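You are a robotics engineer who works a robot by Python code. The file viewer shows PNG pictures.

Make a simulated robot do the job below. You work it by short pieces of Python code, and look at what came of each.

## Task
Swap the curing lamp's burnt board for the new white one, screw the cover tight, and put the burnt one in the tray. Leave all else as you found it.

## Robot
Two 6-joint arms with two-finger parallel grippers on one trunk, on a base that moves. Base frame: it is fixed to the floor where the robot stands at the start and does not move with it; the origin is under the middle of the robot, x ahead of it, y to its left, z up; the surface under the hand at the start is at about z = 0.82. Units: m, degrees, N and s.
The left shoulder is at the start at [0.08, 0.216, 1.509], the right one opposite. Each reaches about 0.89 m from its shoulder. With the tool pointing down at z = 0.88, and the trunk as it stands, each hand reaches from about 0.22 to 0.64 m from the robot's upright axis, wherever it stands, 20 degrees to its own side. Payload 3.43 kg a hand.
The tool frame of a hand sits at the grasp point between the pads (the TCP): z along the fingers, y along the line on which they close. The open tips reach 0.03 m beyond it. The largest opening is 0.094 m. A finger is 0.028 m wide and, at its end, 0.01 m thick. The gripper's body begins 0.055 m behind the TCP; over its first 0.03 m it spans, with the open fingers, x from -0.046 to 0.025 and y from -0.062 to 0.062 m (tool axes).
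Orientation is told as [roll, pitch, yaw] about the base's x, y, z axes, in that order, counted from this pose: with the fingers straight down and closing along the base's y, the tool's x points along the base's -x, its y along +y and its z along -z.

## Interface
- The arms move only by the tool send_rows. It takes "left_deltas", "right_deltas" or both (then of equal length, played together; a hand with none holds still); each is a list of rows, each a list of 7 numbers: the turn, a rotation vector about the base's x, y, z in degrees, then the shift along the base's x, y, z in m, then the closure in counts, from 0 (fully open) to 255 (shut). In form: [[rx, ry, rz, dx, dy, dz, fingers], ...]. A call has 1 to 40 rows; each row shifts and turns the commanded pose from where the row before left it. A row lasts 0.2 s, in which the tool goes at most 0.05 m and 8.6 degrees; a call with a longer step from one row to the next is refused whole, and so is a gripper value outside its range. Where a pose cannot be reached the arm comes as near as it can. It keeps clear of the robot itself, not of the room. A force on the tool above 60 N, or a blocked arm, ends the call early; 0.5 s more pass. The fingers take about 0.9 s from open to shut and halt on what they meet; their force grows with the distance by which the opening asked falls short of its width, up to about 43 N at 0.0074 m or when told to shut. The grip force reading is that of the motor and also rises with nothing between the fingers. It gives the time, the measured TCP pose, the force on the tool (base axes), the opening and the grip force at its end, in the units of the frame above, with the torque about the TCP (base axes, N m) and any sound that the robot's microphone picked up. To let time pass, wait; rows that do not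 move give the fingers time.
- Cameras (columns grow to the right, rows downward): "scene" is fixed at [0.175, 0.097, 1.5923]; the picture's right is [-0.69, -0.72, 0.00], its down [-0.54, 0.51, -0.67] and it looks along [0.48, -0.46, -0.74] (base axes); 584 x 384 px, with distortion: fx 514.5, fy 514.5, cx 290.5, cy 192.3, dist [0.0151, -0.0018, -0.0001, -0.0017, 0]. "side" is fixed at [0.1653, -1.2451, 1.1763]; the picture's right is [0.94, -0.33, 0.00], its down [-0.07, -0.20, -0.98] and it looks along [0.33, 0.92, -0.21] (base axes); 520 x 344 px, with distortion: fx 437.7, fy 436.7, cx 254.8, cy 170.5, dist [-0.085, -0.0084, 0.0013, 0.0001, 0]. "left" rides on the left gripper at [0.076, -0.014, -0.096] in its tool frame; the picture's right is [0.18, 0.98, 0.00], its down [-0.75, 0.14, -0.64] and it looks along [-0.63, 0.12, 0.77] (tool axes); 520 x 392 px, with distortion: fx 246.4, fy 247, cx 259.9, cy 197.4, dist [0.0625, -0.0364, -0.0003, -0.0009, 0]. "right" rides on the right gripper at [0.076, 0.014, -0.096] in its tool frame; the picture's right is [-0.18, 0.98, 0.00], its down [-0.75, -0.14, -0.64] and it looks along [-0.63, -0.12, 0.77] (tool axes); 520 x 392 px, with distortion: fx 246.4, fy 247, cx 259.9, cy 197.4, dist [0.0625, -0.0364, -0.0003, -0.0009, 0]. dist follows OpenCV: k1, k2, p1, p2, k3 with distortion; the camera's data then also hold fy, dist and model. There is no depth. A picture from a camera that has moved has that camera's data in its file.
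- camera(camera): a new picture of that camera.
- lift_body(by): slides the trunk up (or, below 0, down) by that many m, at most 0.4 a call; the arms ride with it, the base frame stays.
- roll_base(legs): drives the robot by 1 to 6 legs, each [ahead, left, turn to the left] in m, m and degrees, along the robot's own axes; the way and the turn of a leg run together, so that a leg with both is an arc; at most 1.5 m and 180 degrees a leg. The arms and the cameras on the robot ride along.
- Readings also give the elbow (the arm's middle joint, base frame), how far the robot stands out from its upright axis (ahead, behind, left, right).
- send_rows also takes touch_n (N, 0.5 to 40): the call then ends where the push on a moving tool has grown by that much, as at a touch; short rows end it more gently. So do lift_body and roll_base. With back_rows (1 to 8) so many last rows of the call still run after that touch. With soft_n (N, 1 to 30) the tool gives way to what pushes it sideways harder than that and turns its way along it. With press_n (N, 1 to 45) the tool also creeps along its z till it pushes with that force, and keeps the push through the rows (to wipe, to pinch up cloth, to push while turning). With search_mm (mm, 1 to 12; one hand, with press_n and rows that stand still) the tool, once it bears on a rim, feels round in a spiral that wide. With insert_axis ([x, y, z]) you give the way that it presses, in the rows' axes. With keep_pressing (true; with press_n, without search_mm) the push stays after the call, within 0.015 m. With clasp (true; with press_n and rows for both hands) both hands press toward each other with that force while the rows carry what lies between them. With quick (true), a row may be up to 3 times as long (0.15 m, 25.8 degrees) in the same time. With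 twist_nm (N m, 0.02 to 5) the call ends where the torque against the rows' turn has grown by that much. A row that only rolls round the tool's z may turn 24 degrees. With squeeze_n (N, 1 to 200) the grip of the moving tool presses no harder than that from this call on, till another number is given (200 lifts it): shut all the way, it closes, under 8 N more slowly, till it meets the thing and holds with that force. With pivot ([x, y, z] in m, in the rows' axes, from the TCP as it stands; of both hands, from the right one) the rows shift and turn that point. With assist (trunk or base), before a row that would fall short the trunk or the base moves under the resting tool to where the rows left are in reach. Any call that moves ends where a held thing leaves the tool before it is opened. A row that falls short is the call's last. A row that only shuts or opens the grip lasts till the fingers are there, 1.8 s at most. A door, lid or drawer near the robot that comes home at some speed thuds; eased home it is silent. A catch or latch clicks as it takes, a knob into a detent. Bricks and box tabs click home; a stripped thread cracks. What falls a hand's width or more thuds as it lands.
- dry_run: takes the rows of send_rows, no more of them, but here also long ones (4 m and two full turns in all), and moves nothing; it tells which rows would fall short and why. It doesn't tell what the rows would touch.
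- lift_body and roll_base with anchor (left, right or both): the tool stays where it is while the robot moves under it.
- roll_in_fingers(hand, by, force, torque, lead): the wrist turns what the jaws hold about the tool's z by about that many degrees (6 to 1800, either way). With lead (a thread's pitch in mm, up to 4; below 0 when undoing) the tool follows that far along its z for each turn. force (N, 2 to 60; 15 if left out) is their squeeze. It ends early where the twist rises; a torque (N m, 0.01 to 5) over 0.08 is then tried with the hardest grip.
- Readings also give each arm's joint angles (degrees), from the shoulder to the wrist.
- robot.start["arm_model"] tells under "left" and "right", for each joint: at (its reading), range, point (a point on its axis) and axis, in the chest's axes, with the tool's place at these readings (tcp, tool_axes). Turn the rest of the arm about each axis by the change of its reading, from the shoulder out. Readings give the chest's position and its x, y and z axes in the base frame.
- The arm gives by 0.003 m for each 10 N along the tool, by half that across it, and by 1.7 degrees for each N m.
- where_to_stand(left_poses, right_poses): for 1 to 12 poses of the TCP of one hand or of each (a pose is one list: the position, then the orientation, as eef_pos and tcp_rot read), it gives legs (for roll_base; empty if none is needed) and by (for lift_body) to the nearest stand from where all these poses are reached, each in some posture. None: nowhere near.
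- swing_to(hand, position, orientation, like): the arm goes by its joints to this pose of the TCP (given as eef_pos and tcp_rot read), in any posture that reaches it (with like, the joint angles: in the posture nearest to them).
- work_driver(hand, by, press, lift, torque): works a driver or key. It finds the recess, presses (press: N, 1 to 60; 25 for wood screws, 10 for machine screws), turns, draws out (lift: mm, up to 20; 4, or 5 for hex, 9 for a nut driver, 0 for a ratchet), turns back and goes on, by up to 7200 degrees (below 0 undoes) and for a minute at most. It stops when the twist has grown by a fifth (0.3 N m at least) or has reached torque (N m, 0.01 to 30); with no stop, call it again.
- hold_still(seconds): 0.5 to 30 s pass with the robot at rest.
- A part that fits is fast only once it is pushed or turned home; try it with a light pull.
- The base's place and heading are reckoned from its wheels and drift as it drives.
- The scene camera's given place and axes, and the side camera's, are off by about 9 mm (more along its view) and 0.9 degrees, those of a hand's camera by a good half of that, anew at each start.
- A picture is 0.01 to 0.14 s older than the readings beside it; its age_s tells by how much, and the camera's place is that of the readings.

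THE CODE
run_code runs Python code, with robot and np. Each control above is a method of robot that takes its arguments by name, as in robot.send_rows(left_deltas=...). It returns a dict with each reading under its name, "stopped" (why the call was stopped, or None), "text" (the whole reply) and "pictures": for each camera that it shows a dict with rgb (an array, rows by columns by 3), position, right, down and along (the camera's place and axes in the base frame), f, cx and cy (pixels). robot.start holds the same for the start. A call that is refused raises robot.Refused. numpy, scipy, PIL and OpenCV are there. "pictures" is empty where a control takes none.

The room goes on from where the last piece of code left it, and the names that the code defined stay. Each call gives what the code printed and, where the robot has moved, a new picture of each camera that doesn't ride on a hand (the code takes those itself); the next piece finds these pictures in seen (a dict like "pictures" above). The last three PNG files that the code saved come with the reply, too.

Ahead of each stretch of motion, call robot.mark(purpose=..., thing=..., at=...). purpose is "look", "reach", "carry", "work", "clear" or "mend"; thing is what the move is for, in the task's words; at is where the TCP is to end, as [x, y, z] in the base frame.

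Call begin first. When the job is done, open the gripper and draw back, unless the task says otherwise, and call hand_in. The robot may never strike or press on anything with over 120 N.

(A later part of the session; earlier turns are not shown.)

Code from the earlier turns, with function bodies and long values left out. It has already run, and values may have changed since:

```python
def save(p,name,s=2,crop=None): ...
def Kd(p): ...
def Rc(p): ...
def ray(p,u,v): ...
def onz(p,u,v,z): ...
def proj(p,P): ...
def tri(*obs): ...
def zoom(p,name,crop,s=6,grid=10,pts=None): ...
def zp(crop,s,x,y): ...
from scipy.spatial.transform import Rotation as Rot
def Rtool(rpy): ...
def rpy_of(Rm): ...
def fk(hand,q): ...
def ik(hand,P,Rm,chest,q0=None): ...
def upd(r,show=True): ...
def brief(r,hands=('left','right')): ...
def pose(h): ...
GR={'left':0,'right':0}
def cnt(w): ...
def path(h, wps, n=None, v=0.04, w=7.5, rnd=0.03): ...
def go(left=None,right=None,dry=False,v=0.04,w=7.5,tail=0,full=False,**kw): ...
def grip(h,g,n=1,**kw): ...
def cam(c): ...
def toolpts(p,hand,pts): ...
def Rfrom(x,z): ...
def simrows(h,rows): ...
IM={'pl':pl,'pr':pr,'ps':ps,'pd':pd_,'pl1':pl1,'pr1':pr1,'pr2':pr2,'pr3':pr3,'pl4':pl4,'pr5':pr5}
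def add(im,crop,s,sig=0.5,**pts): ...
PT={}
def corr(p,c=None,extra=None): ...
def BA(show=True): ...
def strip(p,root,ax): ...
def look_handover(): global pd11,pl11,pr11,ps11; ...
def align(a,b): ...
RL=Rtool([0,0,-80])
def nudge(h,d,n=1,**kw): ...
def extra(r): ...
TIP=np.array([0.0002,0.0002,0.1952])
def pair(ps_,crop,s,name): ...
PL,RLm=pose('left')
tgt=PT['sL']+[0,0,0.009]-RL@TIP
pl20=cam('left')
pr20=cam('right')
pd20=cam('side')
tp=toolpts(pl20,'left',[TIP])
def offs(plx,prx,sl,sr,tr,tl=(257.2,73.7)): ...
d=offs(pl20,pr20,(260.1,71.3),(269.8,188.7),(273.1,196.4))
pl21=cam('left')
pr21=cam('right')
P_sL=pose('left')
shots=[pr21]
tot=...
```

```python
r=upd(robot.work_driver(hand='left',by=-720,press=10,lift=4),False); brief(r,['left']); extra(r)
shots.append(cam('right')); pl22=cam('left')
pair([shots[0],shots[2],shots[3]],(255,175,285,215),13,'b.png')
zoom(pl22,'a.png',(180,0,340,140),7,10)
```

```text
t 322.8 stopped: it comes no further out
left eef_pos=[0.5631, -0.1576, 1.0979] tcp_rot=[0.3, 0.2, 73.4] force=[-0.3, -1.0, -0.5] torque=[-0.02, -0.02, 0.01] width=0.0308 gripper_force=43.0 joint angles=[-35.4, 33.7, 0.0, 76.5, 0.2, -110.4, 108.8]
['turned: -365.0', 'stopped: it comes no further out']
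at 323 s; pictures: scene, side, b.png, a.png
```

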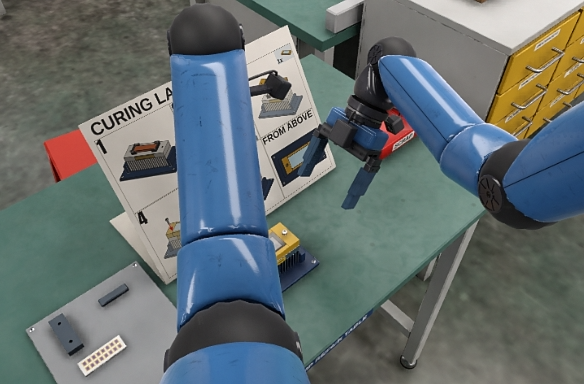

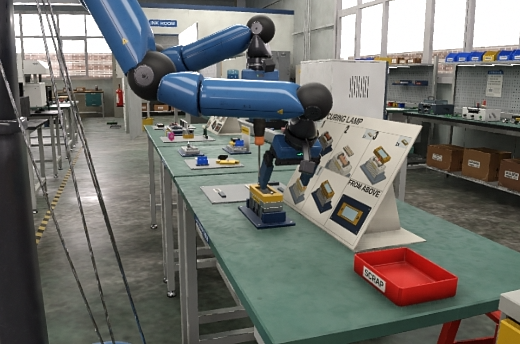

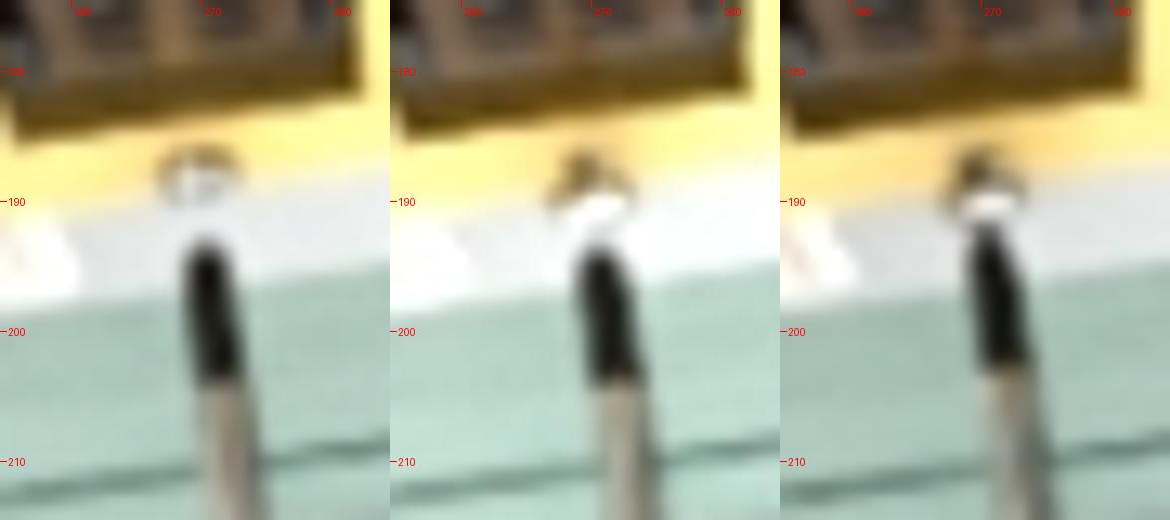

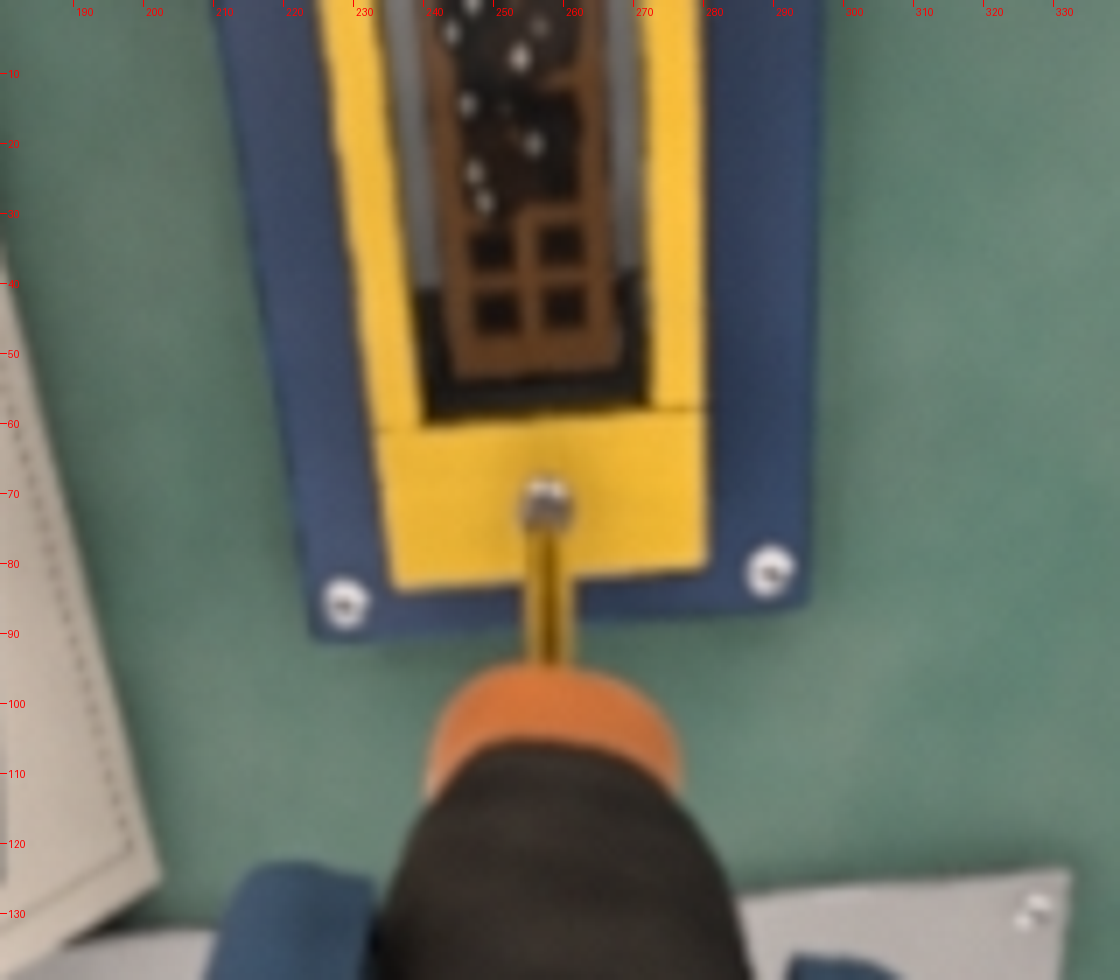

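```python
PL,RLm=pose('left')
RP=Rot.from_euler('y',-30,degrees=True).as_matrix()@Rtool([0,0,73]); PP=np.array([0.56,0.26,1.225])
CC=(PT['sL']+PT['sR'])/2; RC=Rtool([0,0,88])
wl=[(PL+[0,0,0.025],None,None),(PP,RP,None)]
wr=[((CC[0],CC[1],0.945),RC,cnt(0.07))]
for P,Rm,q,e in simrows('left',path('left',wl))[::2]: print(P.round(3),(P+Rm@TIP).round(3),q,e)
go(left=wl,right=wr,dry=True)
```

```text
[ 0.563 -0.158  1.116] [ 0.562 -0.158  0.92 ] [ -35.1   34.4    0.    78.5    0.3 -113.1  108.6] 0.0
[ 0.563 -0.094  1.138] [ 0.577 -0.095  0.944] [ -30.2   26.9    0.    94.5   -2.4 -115.   102.4] 10.1
[ 0.562 -0.018  1.157] [ 0.595 -0.018  0.965] [ -23.    19.9    0.   108.4   -4.4 -115.    93.8] 14.9
[0.561 0.058 1.176] [0.613 0.058 0.987] [ -14.    15.6    0.   118.2   -4.2 -115.    84.7] 13.3
[0.561 0.134 1.194] [0.63  0.134 1.012] [  -3.1   13.8    0.   124.5   -1.3 -115.    75.5] 8.5
[0.56  0.209 1.213] [0.647 0.209 1.038] [   8.9   14.4    0.   127.4    4.4 -115.    66.9] 2.2
[0.56  0.26  1.225] [0.657 0.26  1.056] [  17.4   15.7    0.   127.6    9.4 -114.1   61.7] 0.0
13 left hand would fall short: row 2, 3, 4, 5, 6, 7, 8, 9, 11 (row 2: joint 5 at its end (1 is at the shoulder); short by 0.009 m and 0.0 degrees; another posture of the arm reaches the last pose; with assist the robot looks for a place from which the rows are in reach)
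at 323 s; pictures: scene, side
```

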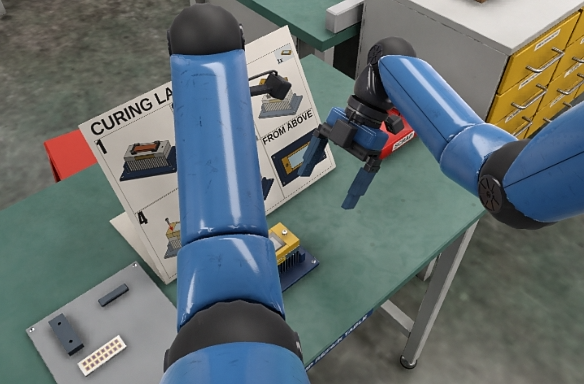

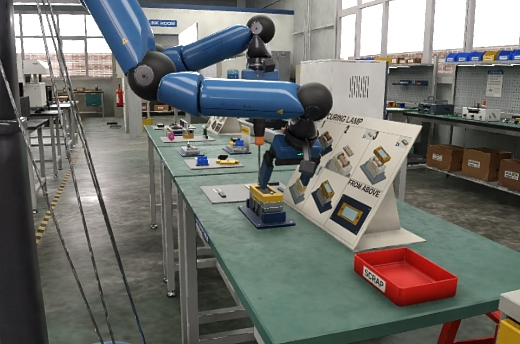

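```python
PP=np.array([0.66,0.26,1.225])
wl=[(PL+[0,0,0.02],None,None),((0.60,-0.03,1.14),Rot.from_euler('y',-11,degrees=True).as_matrix()@Rtool([0,0,73]),None),(PP,RP,None)]
sim=simrows('left',path('left',wl))
for P,Rm,q,e in sim[:6]+sim[-1:]: print(P.round(3),(P+Rm@TIP).round(3),q,e)
def ok(left=None,right=None,**k):
    d={h:x for h,x in(('left',left),('right',right)) if x}
    n=max(len(path(h,x,**k)) for h,x in d.items())
    t=robot.dry_run(**{h+'_deltas':path(h,x,n,**k) for h,x in d.items()})['text']; print(t); return 'every row is in reach' in t
if ok(left=wl,right=wr):
    robot.mark(purpose='reach',thing='cover',at=[round(CC[0],4),round(CC[1],4),0.9125])
    go(left=wl,right=wr)
    pr23=cam('right'); ps23=cam('scene'); pd23=cam('side')
    zoom(pr23,'a.png',(160,0,380,220),5,10,proj(corr(pr23),[PT[k] for k in('cNL','cFL','cNR','cFR')]))
```

```text
[ 0.563 -0.158  1.116] [ 0.562 -0.158  0.921] [ -35.1   34.4    0.    78.6    0.3 -113.2  108.6] 0.0
[ 0.572 -0.126  1.123] [ 0.58  -0.126  0.928] [ -32.2   31.9    0.    84.3   -1.3 -114.1  105. ] 0.0
[ 0.583 -0.09   1.13 ] [ 0.602 -0.09   0.935] [ -28.9   29.2    0.    90.    -3.  -114.2  100.7] 0.0
[ 0.593 -0.052  1.137] [ 0.624 -0.052  0.944] [ -25.1   26.9    0.    95.    -4.2 -113.6   96.2] 0.0
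[ 0.603 -0.014  1.145] [ 0.643 -0.014  0.954] [ -21.    25.2    0.    99.2   -4.7 -113.1   91.7] 0.0
[0.611 0.023 1.156] [0.66  0.023 0.967] [ -16.6   24.1    0.   102.7   -4.4 -112.8   87.4] 0.0
[0.66  0.26  1.225] [0.757 0.26  1.056] [  13.6   27.3    0.   107.8    7.  -105.6   63.1] 0.0
every row is in reach
t 326.0 stopped: None
left eef_pos=[0.6593, 0.2583, 1.2258] tcp_rot=[-28.6, -8.6, 75.3] force=[0.1, 0.2, -1.5] torque=[0.0, 0.01, 0.0] width=0.0308 gripper_force=42.6 joint angles=[13.2, 27.4, 0.0, 107.8, 6.6, -106.1, 63.3]
right eef_pos=[0.5613, -0.2124, 0.9439] tcp_rot=[0.1, -0.1, 88.4] force=[0.1, -0.3, 0.1] torque=[-0.02, 0.04, 0.0] width=0.0694 gripper_force=0.1 joint angles=[-8.3, 14.2, 0.0, 79.4, 0.0, -93.7, -80.0]
at 326 s; pictures: scene, side, a.png
```

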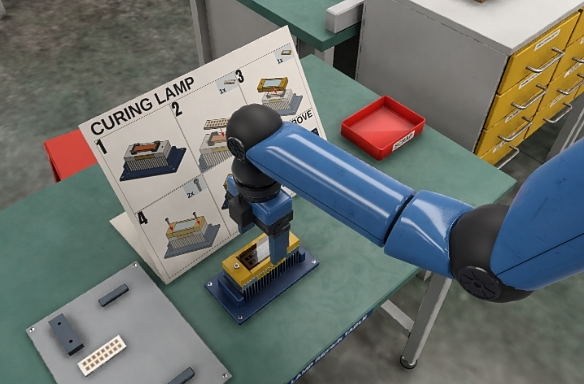

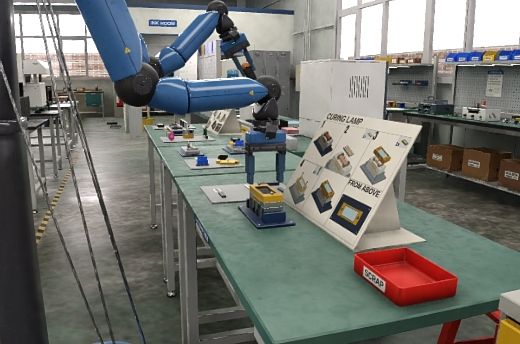

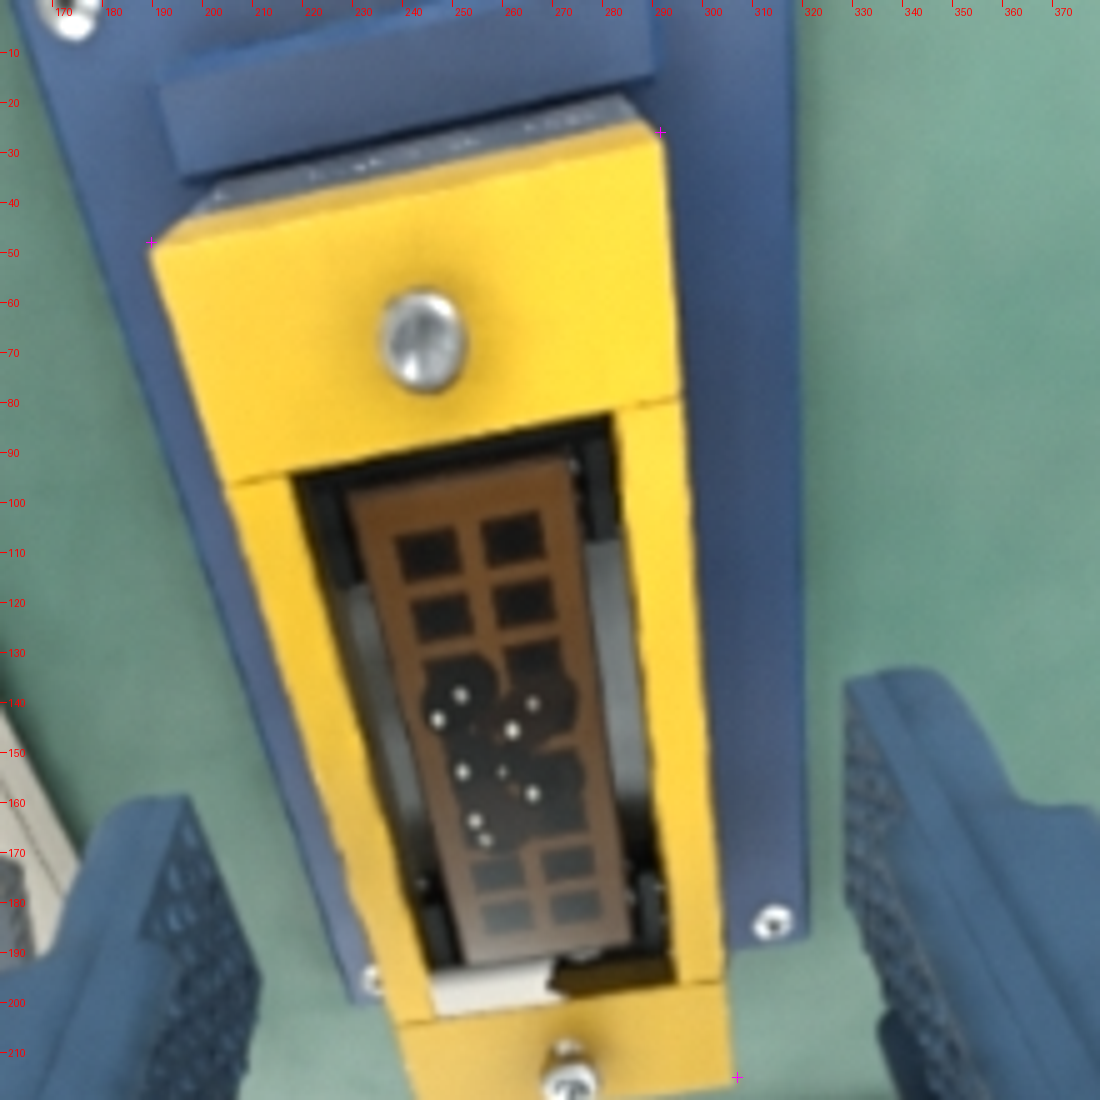

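```python
IM['pr23']=pr23
add('pr23',(160,0),5,cFR=(149,252),cNR=(661,137),pNL=(773,923),cNL=(736,1084))
CMD={h:pose(h) for h in('left','right')}
mpose=pose
_path=path
def path(h,wps,n=None,**k):
    global pose
    pose=lambda hh:CMD[hh]
    try: return _path(h,wps,n,**k)
    finally: pose=mpose
def send(a,**kw):
    r=upd(robot.send_rows(**a,**kw),False); hs=[k.split('_')[0] for k in a]
    for h in hs:
        rows=a[h+'_deltas']; GR[h]=rows[-1][6]
        if r['stopped']: CMD[h]=pose(h)
        else:
            P,Rm=CMD[h]
            for x in rows: Rm=Rot.from_rotvec(np.radians(x[:3])).as_matrix()@Rm; P=P+np.array(x[3:6])
            CMD[h]=(P,Rm)
    brief(r,hs); extra(r); return r
def go(left=None,right=None,v=0.04,w=7.5,tail=0,**kw):
    d={h:x for h,x in(('left',left),('right',right)) if x}
    n=max(len(path(h,x,v=v,w=w)) for h,x in d.items())
    a={h+'_deltas':path(h,x,n,v=v,w=w) for h,x in d.items()}
    for k in a: a[k]+= [[0,0,0,0,0,0,a[k][-1][6]]]*tail
    return send(a,**kw)
def nudge(h,d,n=1,tail=0,**kw):
    return send({h+'_deltas':[[0,0,0,*[float(x)/n for x in d],GR[h]]]*n+[[0,0,0,0,0,0,GR[h]]]*tail},**kw)
CG=np.array([CC[0],CC[1],0.9125])
go(right=[(CG,RC,None)],v=0.016)
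pr24=cam('right')
grip('right',255,squeeze_n=20)
pr25=cam('right'); COV=CMD['right']; COVm=pose('right')
robot.mark(purpose='carry',thing='cover',at=[0.555,-0.40,0.854])
nudge('right',(0,0,0.012),n=4,tail=2,touch_n=8)
pr26=cam('right'); pd26=cam('side'); ps26=cam('scene')
pair([pr24,pr25,pr26],(160,0,350,280),2.6,'a.png'); zoom(pd26,'b.png',(230,160,310,230),11,10)
```

```text
t 327.3 stopped: None
right eef_pos=[0.5624, -0.2064, 0.913] tcp_rot=[0.4, 0.4, 87.8] force=[0.3, -1.1, 0.2] torque=[0.01, -0.01, -0.01] width=0.0694 gripper_force=0.1 joint angles=[-9.0, 15.4, 0.0, 72.2, -0.3, -88.0, -78.8]
[]
t 329.1 stopped: None
left eef_pos=[0.6595, 0.2588, 1.2256] tcp_rot=[-28.6, -8.6, 75.3] force=[0.3, 0.2, -0.6] torque=[-0.01, 0.03, -0.01] width=0.0308 gripper_force=43.3 joint angles=[13.2, 27.5, 0.0, 107.8, 6.6, -106.1, 63.3]
right eef_pos=[0.5617, -0.2089, 0.9134] tcp_rot=[0.0, 0.1, 87.8] force=[0.5, 0.8, 0.0] torque=[0.04, -0.03, 0.02] width=0.0495 gripper_force=16.4 joint angles=[-8.7, 15.1, 0.0, 72.5, 0.0, -87.7, -79.1]
t 330.7 stopped: None
right eef_pos=[0.5612, -0.2086, 0.9242] tcp_rot=[0.1, 0.1, 87.8] force=[-0.4, 0.7, -1.9] torque=[0.02, 0.01, -0.01] width=0.0493 gripper_force=20.9 joint angles=[-8.7, 14.8, 0.0, 75.1, 0.0, -90.1, -79.1]
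[]
at 331 s; pictures: scene, side, a.png, b.png
```

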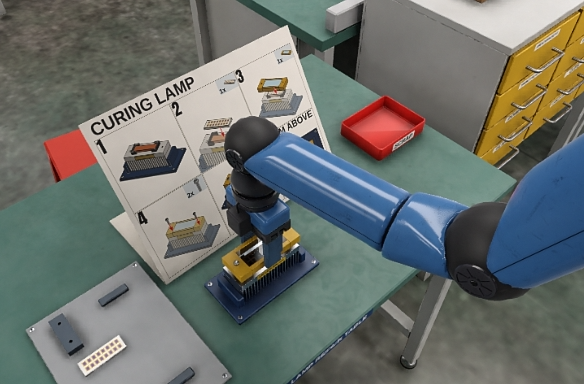

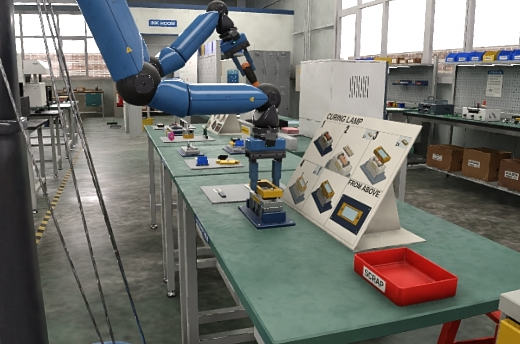

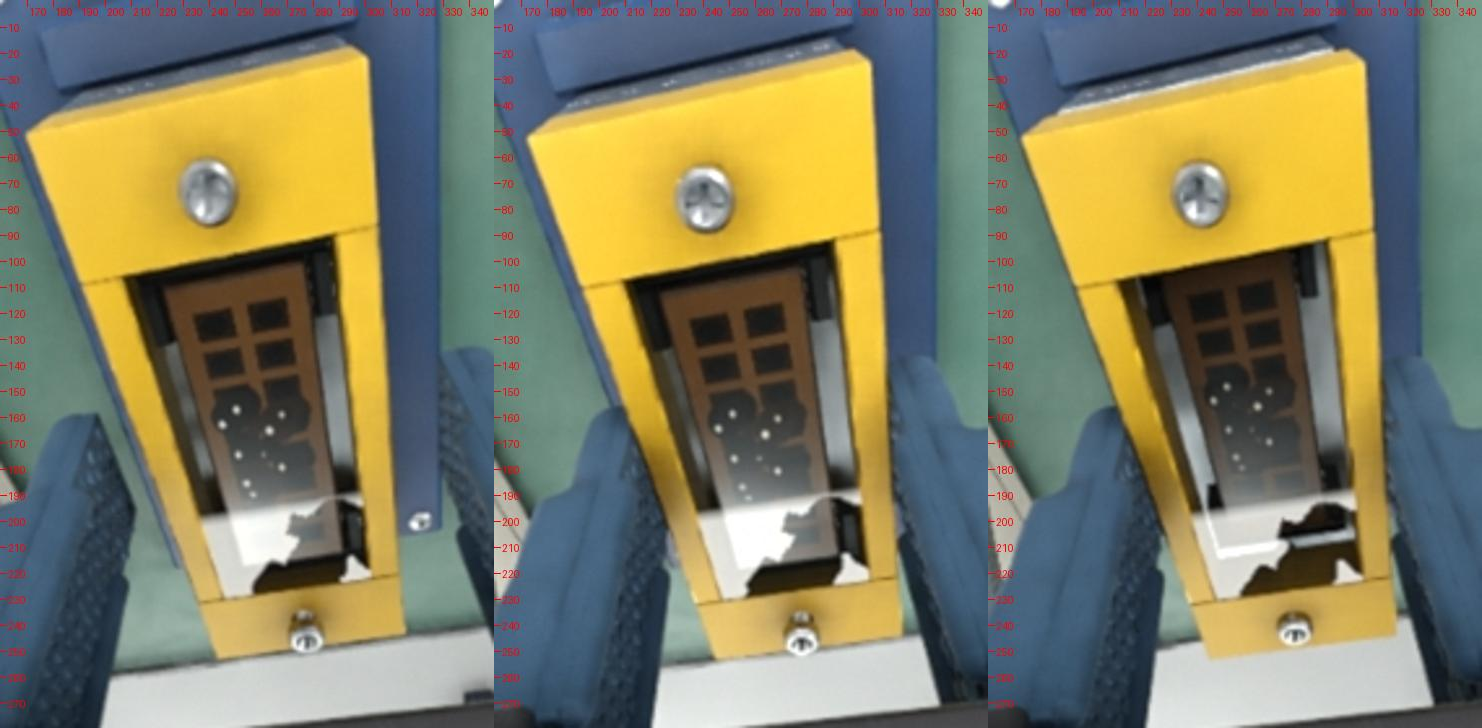

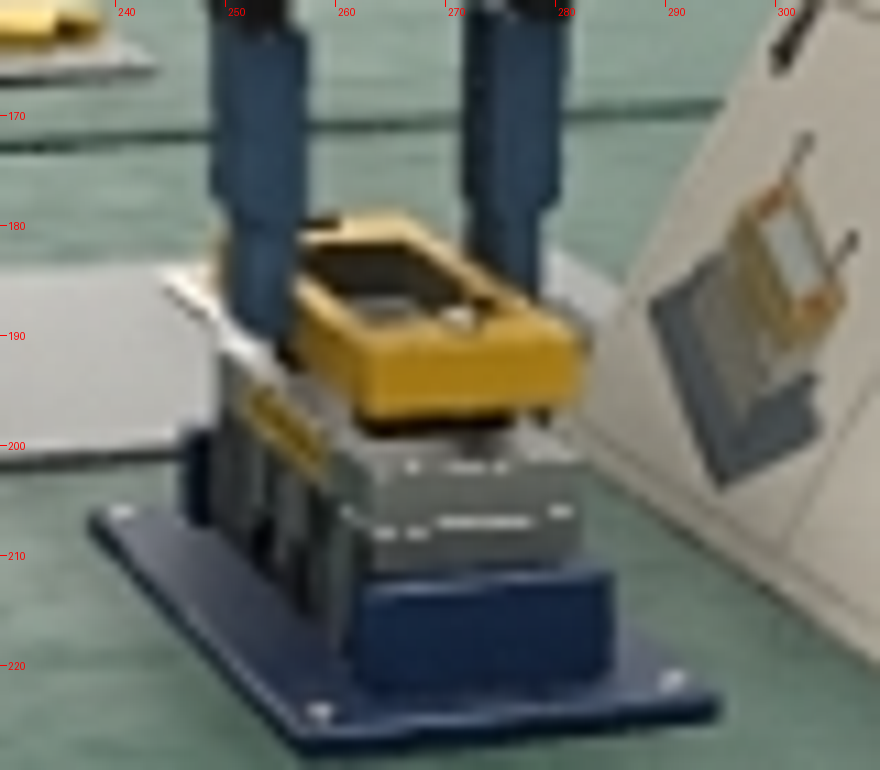

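```python
CP=np.array([0.555,-0.40,0.854])
go(right=[(CG+[0,0,0.04],None,None),((CP[0],CP[1]+0.015,CG[2]+0.035),None,None),(CP+[0,0,0.022],None,None)],v=0.025)
pr27=cam('right'); pd27=cam('side'); ps27=cam('scene')
zoom(pr27,'a.png',(130,0,390,290),3,20); zoom(pd27,'b.png',(230,170,330,250),11,10); zoom(ps27,'c.png',(195,210,330,330),8,10)
```

```text
t 333.8 stopped: None
right eef_pos=[0.5535, -0.3984, 0.8764] tcp_rot=[0.0, 0.1, 87.8] force=[0.1, 0.9, -1.2] torque=[0.03, 0.01, 0.03] width=0.0493 gripper_force=21.1 joint angles=[15.8, 17.5, 0.0, 62.3, -0.1, -79.9, -103.6]
[]
at 334 s; pictures: scene, side, a.png, b.png, c.png
```

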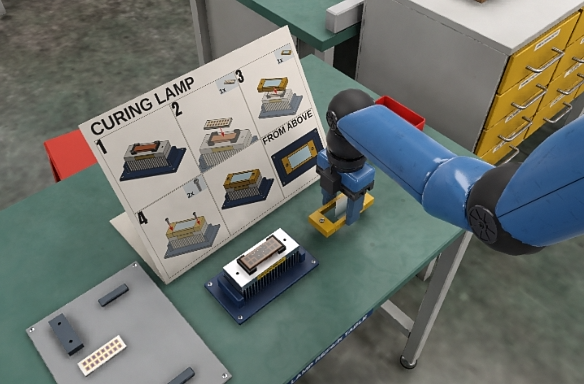

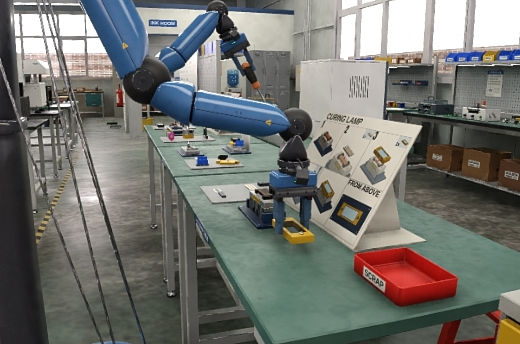

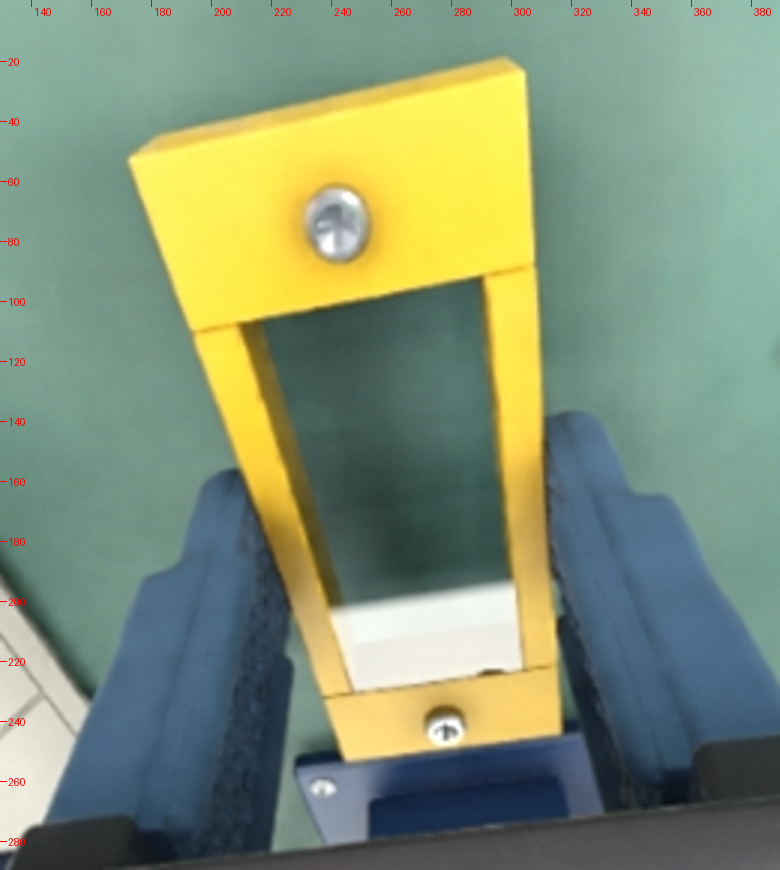

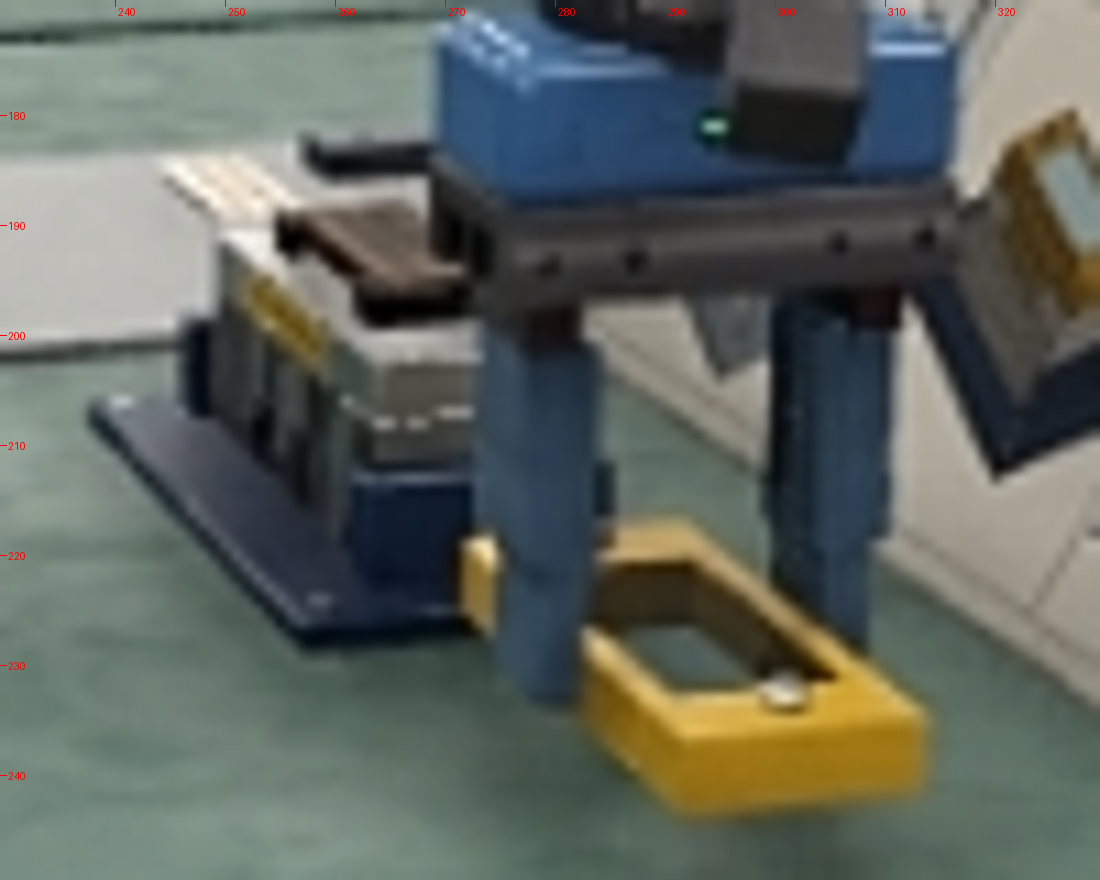

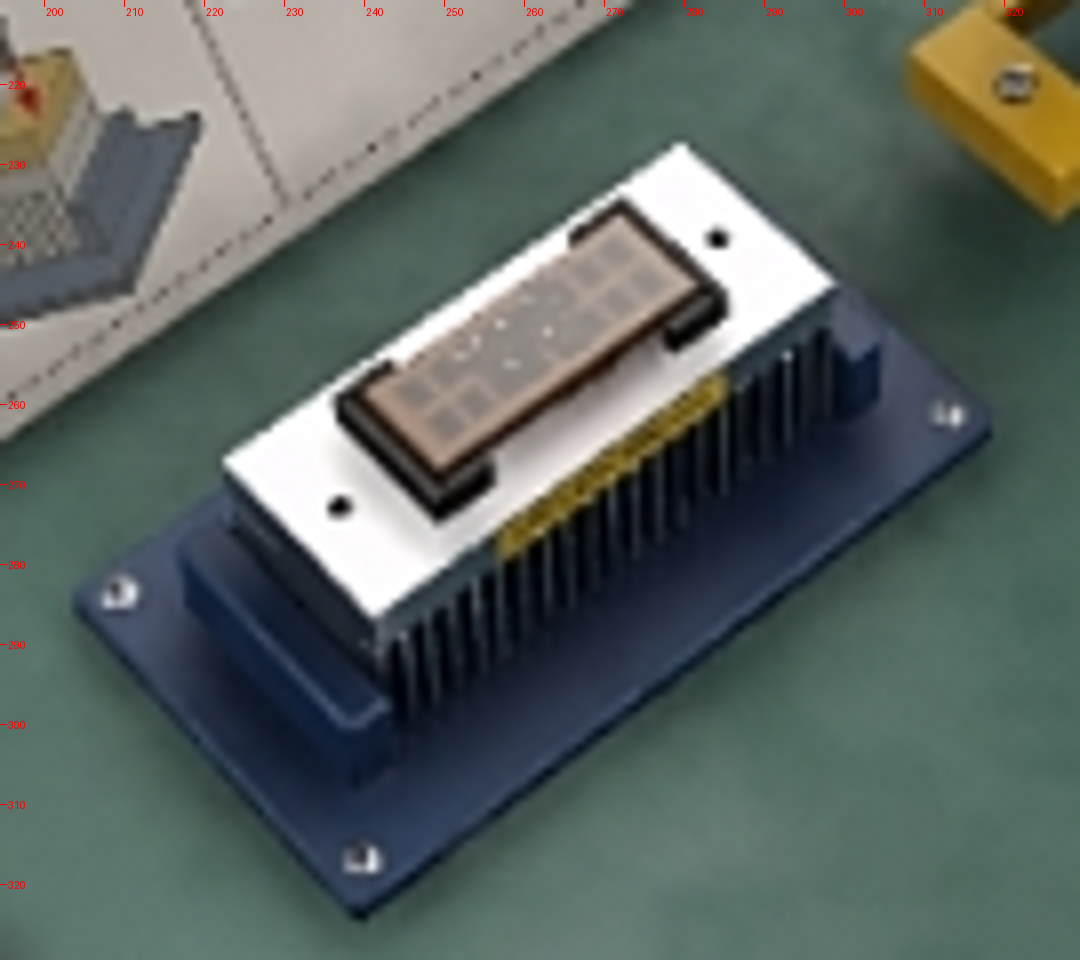

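```python
rows=[[0,0,0,0,0,-d,255] for d in [.005,.005,.005,.003,.002,.0015,.0015,.0015,.0015,.0015,.0015]]
r=send({'right_deltas':rows},touch_n=3)
pr28=cam('right'); pd28=cam('side')
zoom(pr28,'a.png',(130,0,390,290),3,20); zoom(pd28,'b.png',(230,180,330,260),11,10)
```

```text
t 336.1 stopped: stopped in row 9 (right hand): the force on the tool changed by as much as was asked; the commanded pose now lies on the row's line, as far along as the tool got
right eef_pos=[0.5563, -0.3985, 0.8546] tcp_rot=[0.1, 0.0, 87.8] force=[0.4, -0.3, -1.7] torque=[0.04, 0.01, 0.0] width=0.0493 gripper_force=20.8 joint angles=[15.8, 19.4, 0.0, 55.5, -0.1, -75.0, -103.6]
["stopped in row 9 (right hand): the force on the tool changed by as much as was asked; the commanded pose now lies on the row's line, as far along as the tool got"]
at 336 s; pictures: scene, side, a.png, b.png
```

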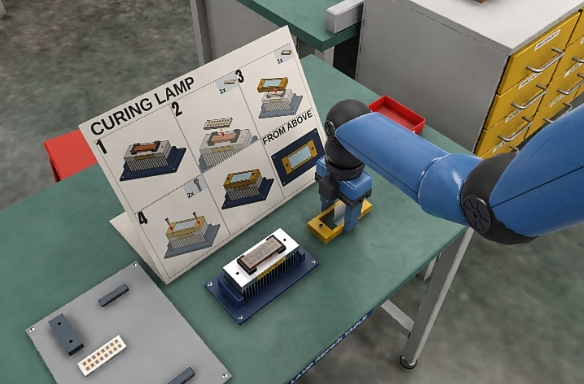

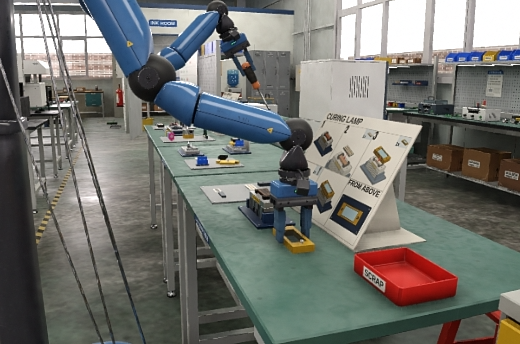

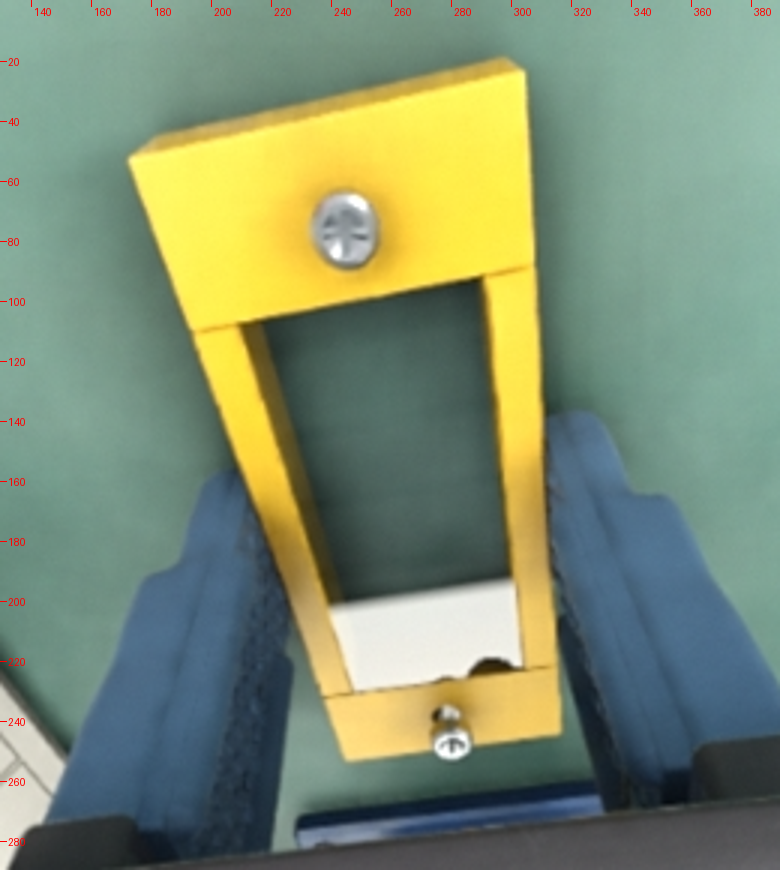

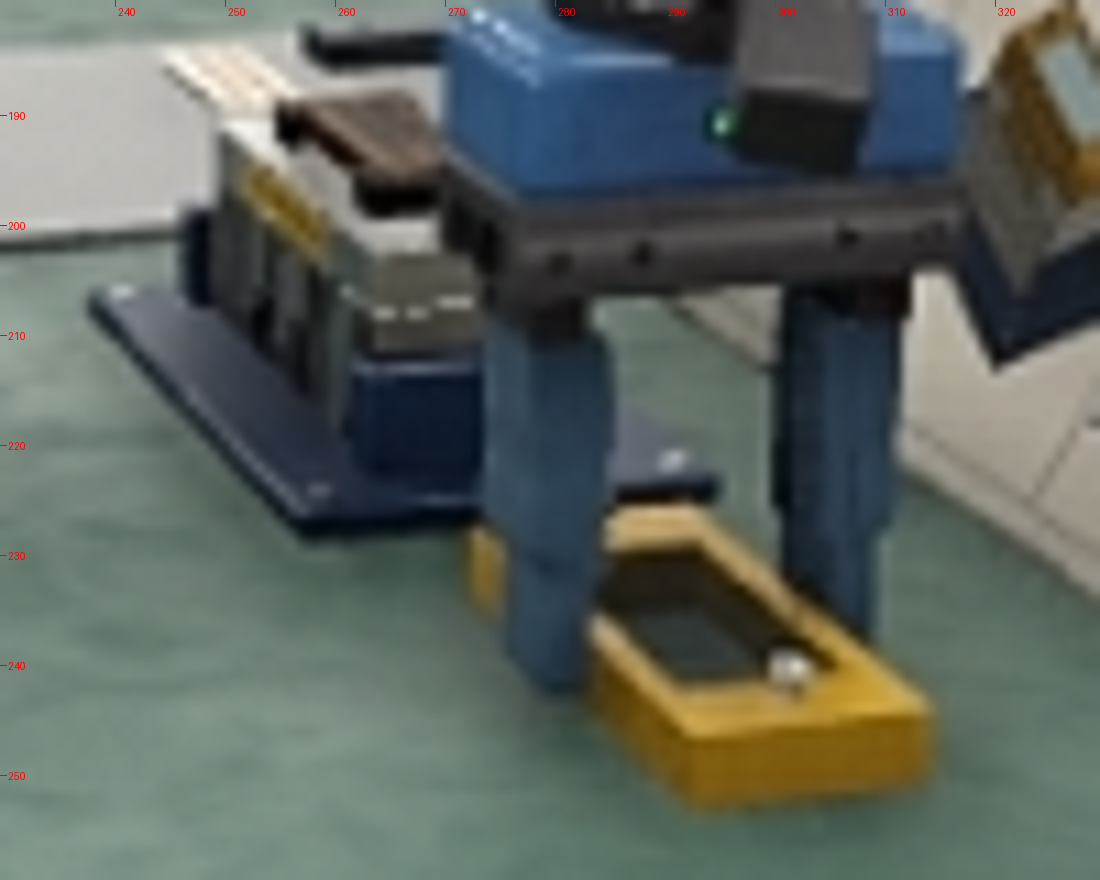

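```python
CPm=pose('right'); CMD['right']=(np.array([CP[0],CP[1],0.8544]),RC); CPc=CMD['right']
robot.mark(purpose='clear',thing='cover',at=[CP[0],CP[1],0.90])
grip('right',cnt(0.066))
pr29=cam('right')
robot.mark(purpose='reach',thing='burnt board',at=[round(CC[0],4),round(CC[1],4),0.912])
go(right=[((CP[0],CP[1],0.895),None,None),((CP[0],-0.35,0.945),None,None),((CC[0],CC[1],0.935),RC,cnt(0.04))],v=0.03)
pr30=cam('right'); pd30=cam('side'); ps30=cam('scene')
zoom(pr30,'a.png',(170,20,350,240),5,10); zoom(pd30,'b.png',(235,160,305,215),14,10)
```

```text
t 336.9 stopped: None
left eef_pos=[0.6593, 0.2586, 1.2257] tcp_rot=[-28.6, -8.5, 75.3] force=[-0.1, 0.1, -0.6] torque=[0.0, 0.06, 0.01] width=0.0308 gripper_force=43.0 joint angles=[13.2, 27.4, 0.0, 107.8, 6.6, -106.1, 63.3]
right eef_pos=[0.5555, -0.3995, 0.856] tcp_rot=[0.1, 0.1, 87.8] force=[-0.9, -0.1, -0.4] torque=[0.0, 0.01, 0.02] width=0.0656 gripper_force=0.1 joint angles=[15.8, 19.3, 0.0, 55.5, -0.1, -75.0, -103.6]
t 339.4 stopped: None
right eef_pos=[0.5621, -0.208, 0.9352] tcp_rot=[0.2, 0.5, 87.8] force=[0.7, 0.6, -0.8] torque=[-0.02, 0.01, 0.02] width=0.0423 gripper_force=0.0 joint angles=[-8.9, 14.7, 0.0, 77.2, -0.6, -92.2, -78.9]
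[]
at 339 s; pictures: scene, side, a.png, b.png
```

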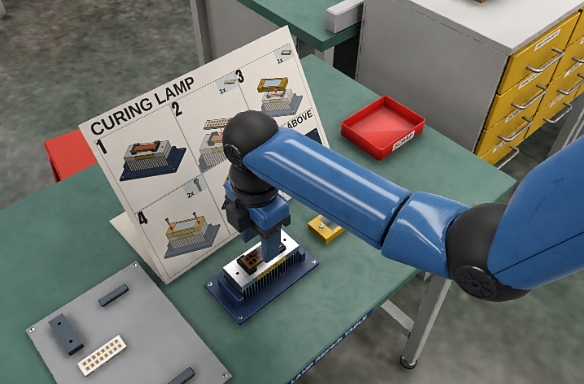

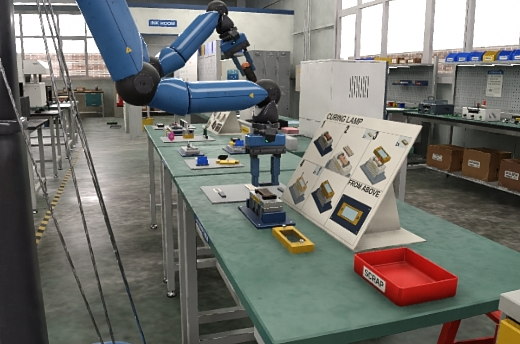

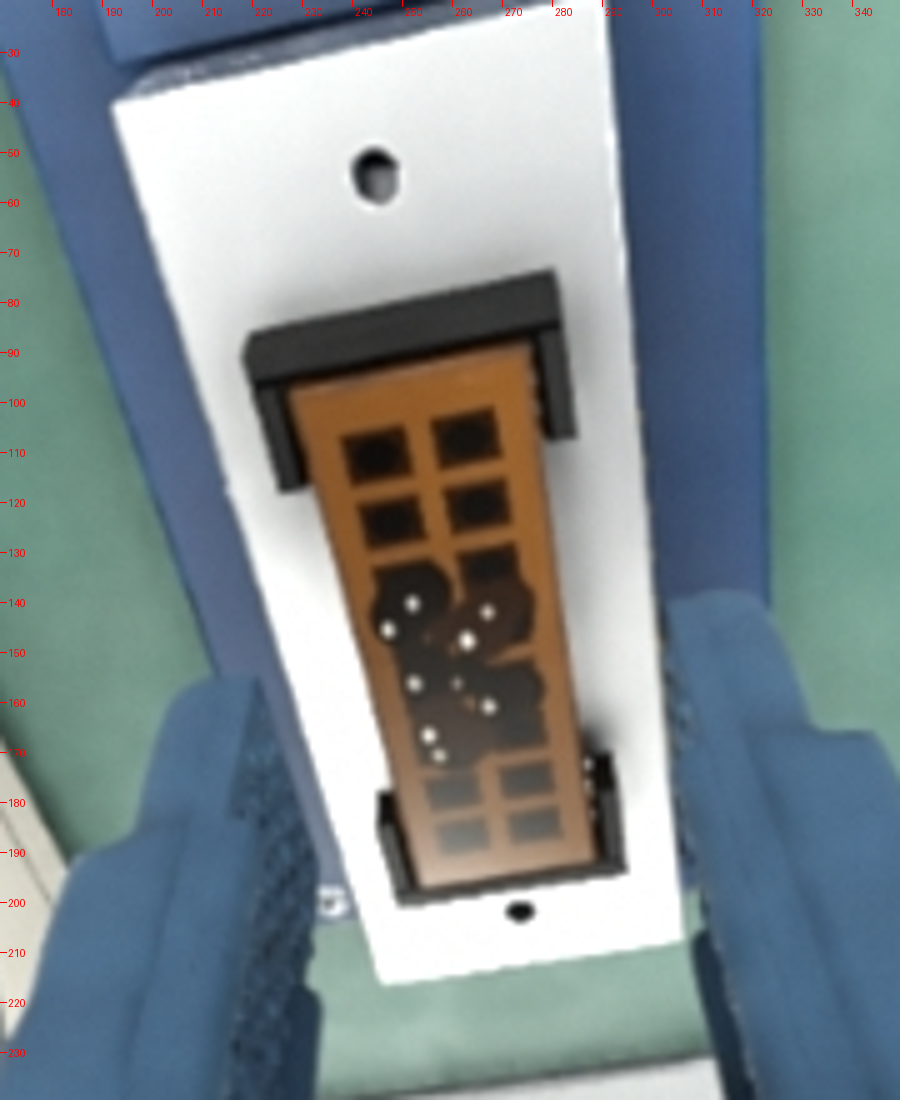

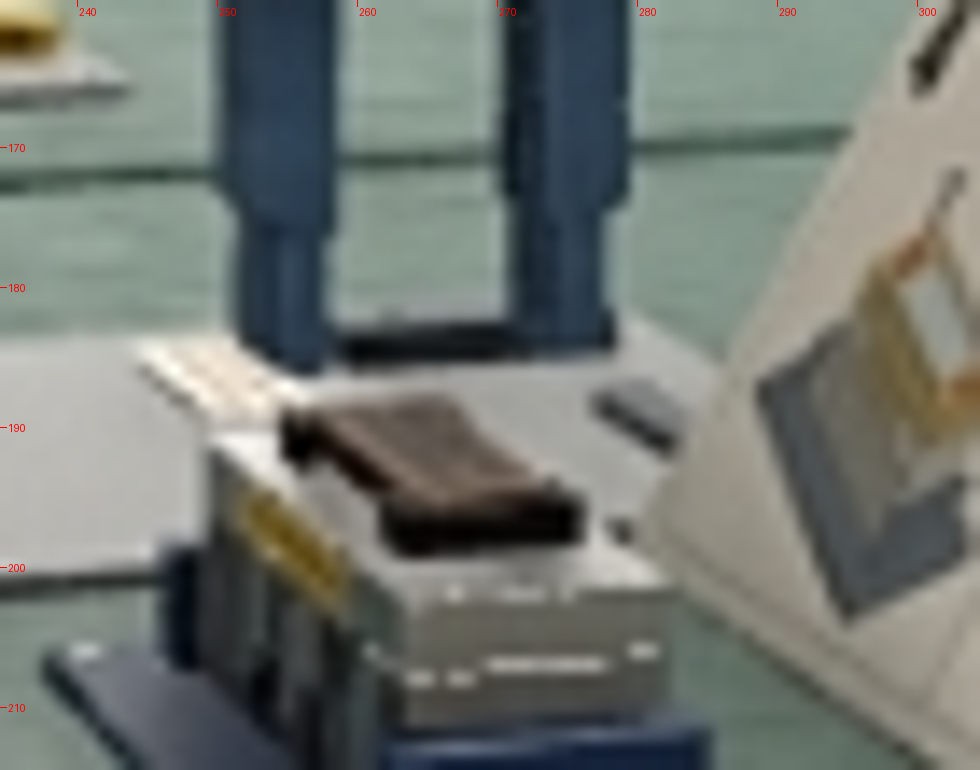

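```python
IM['pr30']=pr30
add('pr30',(170,20),5,hR=(375,177),hL=(520,911),bFR=(290,395),bNR=(531,350),bFL=(420,889),bNL=(594,862),d1=(467,640),d2=(388,629),d3=(489,706),d4=(429,735),d5=(414,683),kFRs=(111,102),kFLs=(383,985),kNLs=(682,939))
add('pr23',(160,0),5,d1=(512,730),d2=(438,719),d3=(532,793),d4=(475,821),d5=(462,771))
add('ps',(195,210),8,hR=(717,238),hL=(339,506),bFR=(620,210),bNR=(698,281),bFL=(362,396),bNL=(441,472),d1=(547,331),d3=(511,364),d4=(476,342),d5=(500,323),kFRs=(682,143),kFLs=(222,461),kNLs=(374,614))
BA()
q=corr(pr30)
for xy in[(278,492),(577,438),(378,822),(615,785),(245,355),(556,300)]: print(onz(q,*zp((170,20),5,*xy),0.887).round(4))
```

```text
left [0.3 2.8 2.7] [-0.53  0.05 -0.03]
right [-2.7 -3.1  4.1] [0.15 0.42 0.1 ]
scene [0.6 5.8 1.9] [ 0.09  0.14 -0.16]
side [ 3.6 -0.1  1.3] [ 0.16  0.   -0.5 ]
base [-0.0007 -0.0008  0.0005] table 0.8212 rms 0.46279133528789385
[('pl11', 'g3', array([ 2.3, -7.8])), ('pl4', 'cNR', array([-0.3, -1.3])), ('ps', 't2', array([ 0.4, -2. ]))]
{'bFL': [0.576, -0.1754, 0.8907], 'bFR': [0.5735, -0.2452, 0.8914], 'bNL': [0.5508, -0.1749, 0.891], 'bNR': [0.5475, -0.2443, 0.8925], 'blk0': [0.4625, -0.4982, 0.8303], 'blk1': [0.4482, -0.5263, 0.8265], 'cFL': [0.5888, -0.1489, 0.8966], 'cFR': [0.5848, -0.2726, 0.8957], 'cNL': [0.5388, -0.1473, 0.8958], 'cNR': [0.5348, -0.271, 0.895], 'd1': [0.5611, -0.213, 0.8917], 'd2': [0.5688, -0.2205, 0.8997], 'd3': [0.5604, -0.2027, 0.8906], 'd4': [0.5688, -0.2007, 0.8916], 'd5': [0.569, -0.208, 0.8906], 'h1': [0.6682, 0.0908, 0.839], 'h2': [0.7078, 0.0891, 0.8397], 'hL': [0.564, -0.1591, 0.8801], 'hR': [0.5603, -0.2609, 0.88], 'kFL': [0.7368, 0.1252, 0.8283], 'kFLs': [0.5889, -0.1487, 0.8803], 'kFR': [0.7282, -0.0587, 0.8304], 'kFRs': [0.5845, -0.2728, 0.88], 'kNLs': [0.5397, -0.1478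, 0.8805], 'lFL': [0.6251, 0.0932, 0.8324], 'lFR': [0.6238, 0.0397, 0.8324], 'lNL': [0.6149, 0.0936, 0.8322], 'lNR': [0.6138, 0.0399, 0.8323], 'pFL': [0.607, -0.1299, 0.8303], 'pFR': [0.6011, -0.2931, 0.8303], 'pNL': [0.5232, -0.1267, 0.8308], 'pNR': [0.5172, -0.2905, 0.8305], 'root0': [0.4433, -0.5842, 0.8342], 'root1': [0.4037, -0.6008, 0.835], 'sL': [0.5636, -0.1592, 0.8993], 'sR': [0.5601, -0.2606, 0.899], 'spA': [0.4731, -0.4002, 0.8212], 'spB': [0.5419, -0.4416, 0.8212], 'spC': [0.5023, -0.527, 0.8212], 'spD': [0.399, -0.6196, 0.8212], 't1': [0.6013, -0.6147, 0.8293], 't2': [0.6017, -0.6147, 0.8479], 't3': [0.5993, -0.6856, 0.8482], 't4': [0.5987, -0.6863, 0.8291], 'tc': [0.3766, -0.7415, 0.8212], 'tip0': [0.4663, -0.4839, 0.8259], 'tip1': [0.4558, -0.5123, 0.8241], 'tip2': [0.5424, -0.3486, 0.9152], 'tip3': [0.5601, -0.2629, 0.9118]}
[ 0.579  -0.2337  0.887 ]
[ 0.544  -0.2321  0.887 ]
[ 0.5799 -0.1853  0.887 ]
[ 0.5462 -0.184   0.887 ]
[ 0.5778 -0.2488  0.887 ]
[ 0.544  -0.2467  0.887 ]
at 339 s; pictures: none, as the robot has not moved
```

```python
BG=np.array([CC[0],CC[1]-0.001,0.9145])
go(right=[(BG,RC,None)],v=0.01,tail=1)
pr31=cam('right')
grip('right',255,squeeze_n=15)
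pr32=cam('right'); BRD=CMD['right']; BRDm=pose('right')
robot.mark(purpose='carry',thing='burnt board',at=[0.65,-0.645,0.858])
nudge('right',(0,0,0.012),n=4,touch_n=10)
pr33=cam('right'); pd33=cam('side')
pair([pr31,pr32,pr33],(185,20,335,240),3.3,'a.png'); zoom(pd33,'b.png',(235,160,305,215),14,10)
```

```text
t 340.6 stopped: None
right eef_pos=[0.5605, -0.2098, 0.9143] tcp_rot=[0.2, 0.5, 87.8] force=[0.0, -0.2, 0.8] torque=[0.07, 0.02, 0.0] width=0.0398 gripper_force=0.1 joint angles=[-8.7, 15.1, 0.0, 72.8, -0.5, -88.2, -79.1]
[]
t 342.3 stopped: None
left eef_pos=[0.6596, 0.2587, 1.2256] tcp_rot=[-28.5, -8.4, 75.4] force=[-0.2, -0.5, -1.4] torque=[0.0, 0.03, 0.01] width=0.0308 gripper_force=43.3 joint angles=[13.2, 27.5, 0.0, 107.8, 6.6, -106.1, 63.3]
right eef_pos=[0.5609, -0.2101, 0.9148] tcp_rot=[-0.2, 0.3, 87.7] force=[2.1, -0.1, 0.1] torque=[0.01, -0.09, 0.04] width=0.0252 gripper_force=12.1 joint angles=[-8.6, 14.8, 0.0, 73.3, -0.3, -87.9, -79.2]
t 343.5 stopped: None
right eef_pos=[0.5627, -0.2103, 0.9258] tcp_rot=[-0.1, 0.3, 87.7] force=[-0.3, 0.7, -0.1] torque=[0.03, -0.03, -0.04] width=0.0252 gripper_force=12.1 joint angles=[-8.5, 14.5, 0.0, 75.8, -0.3, -90.2, -79.3]
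[]
at 344 s; pictures: scene, side, a.png, b.png
```

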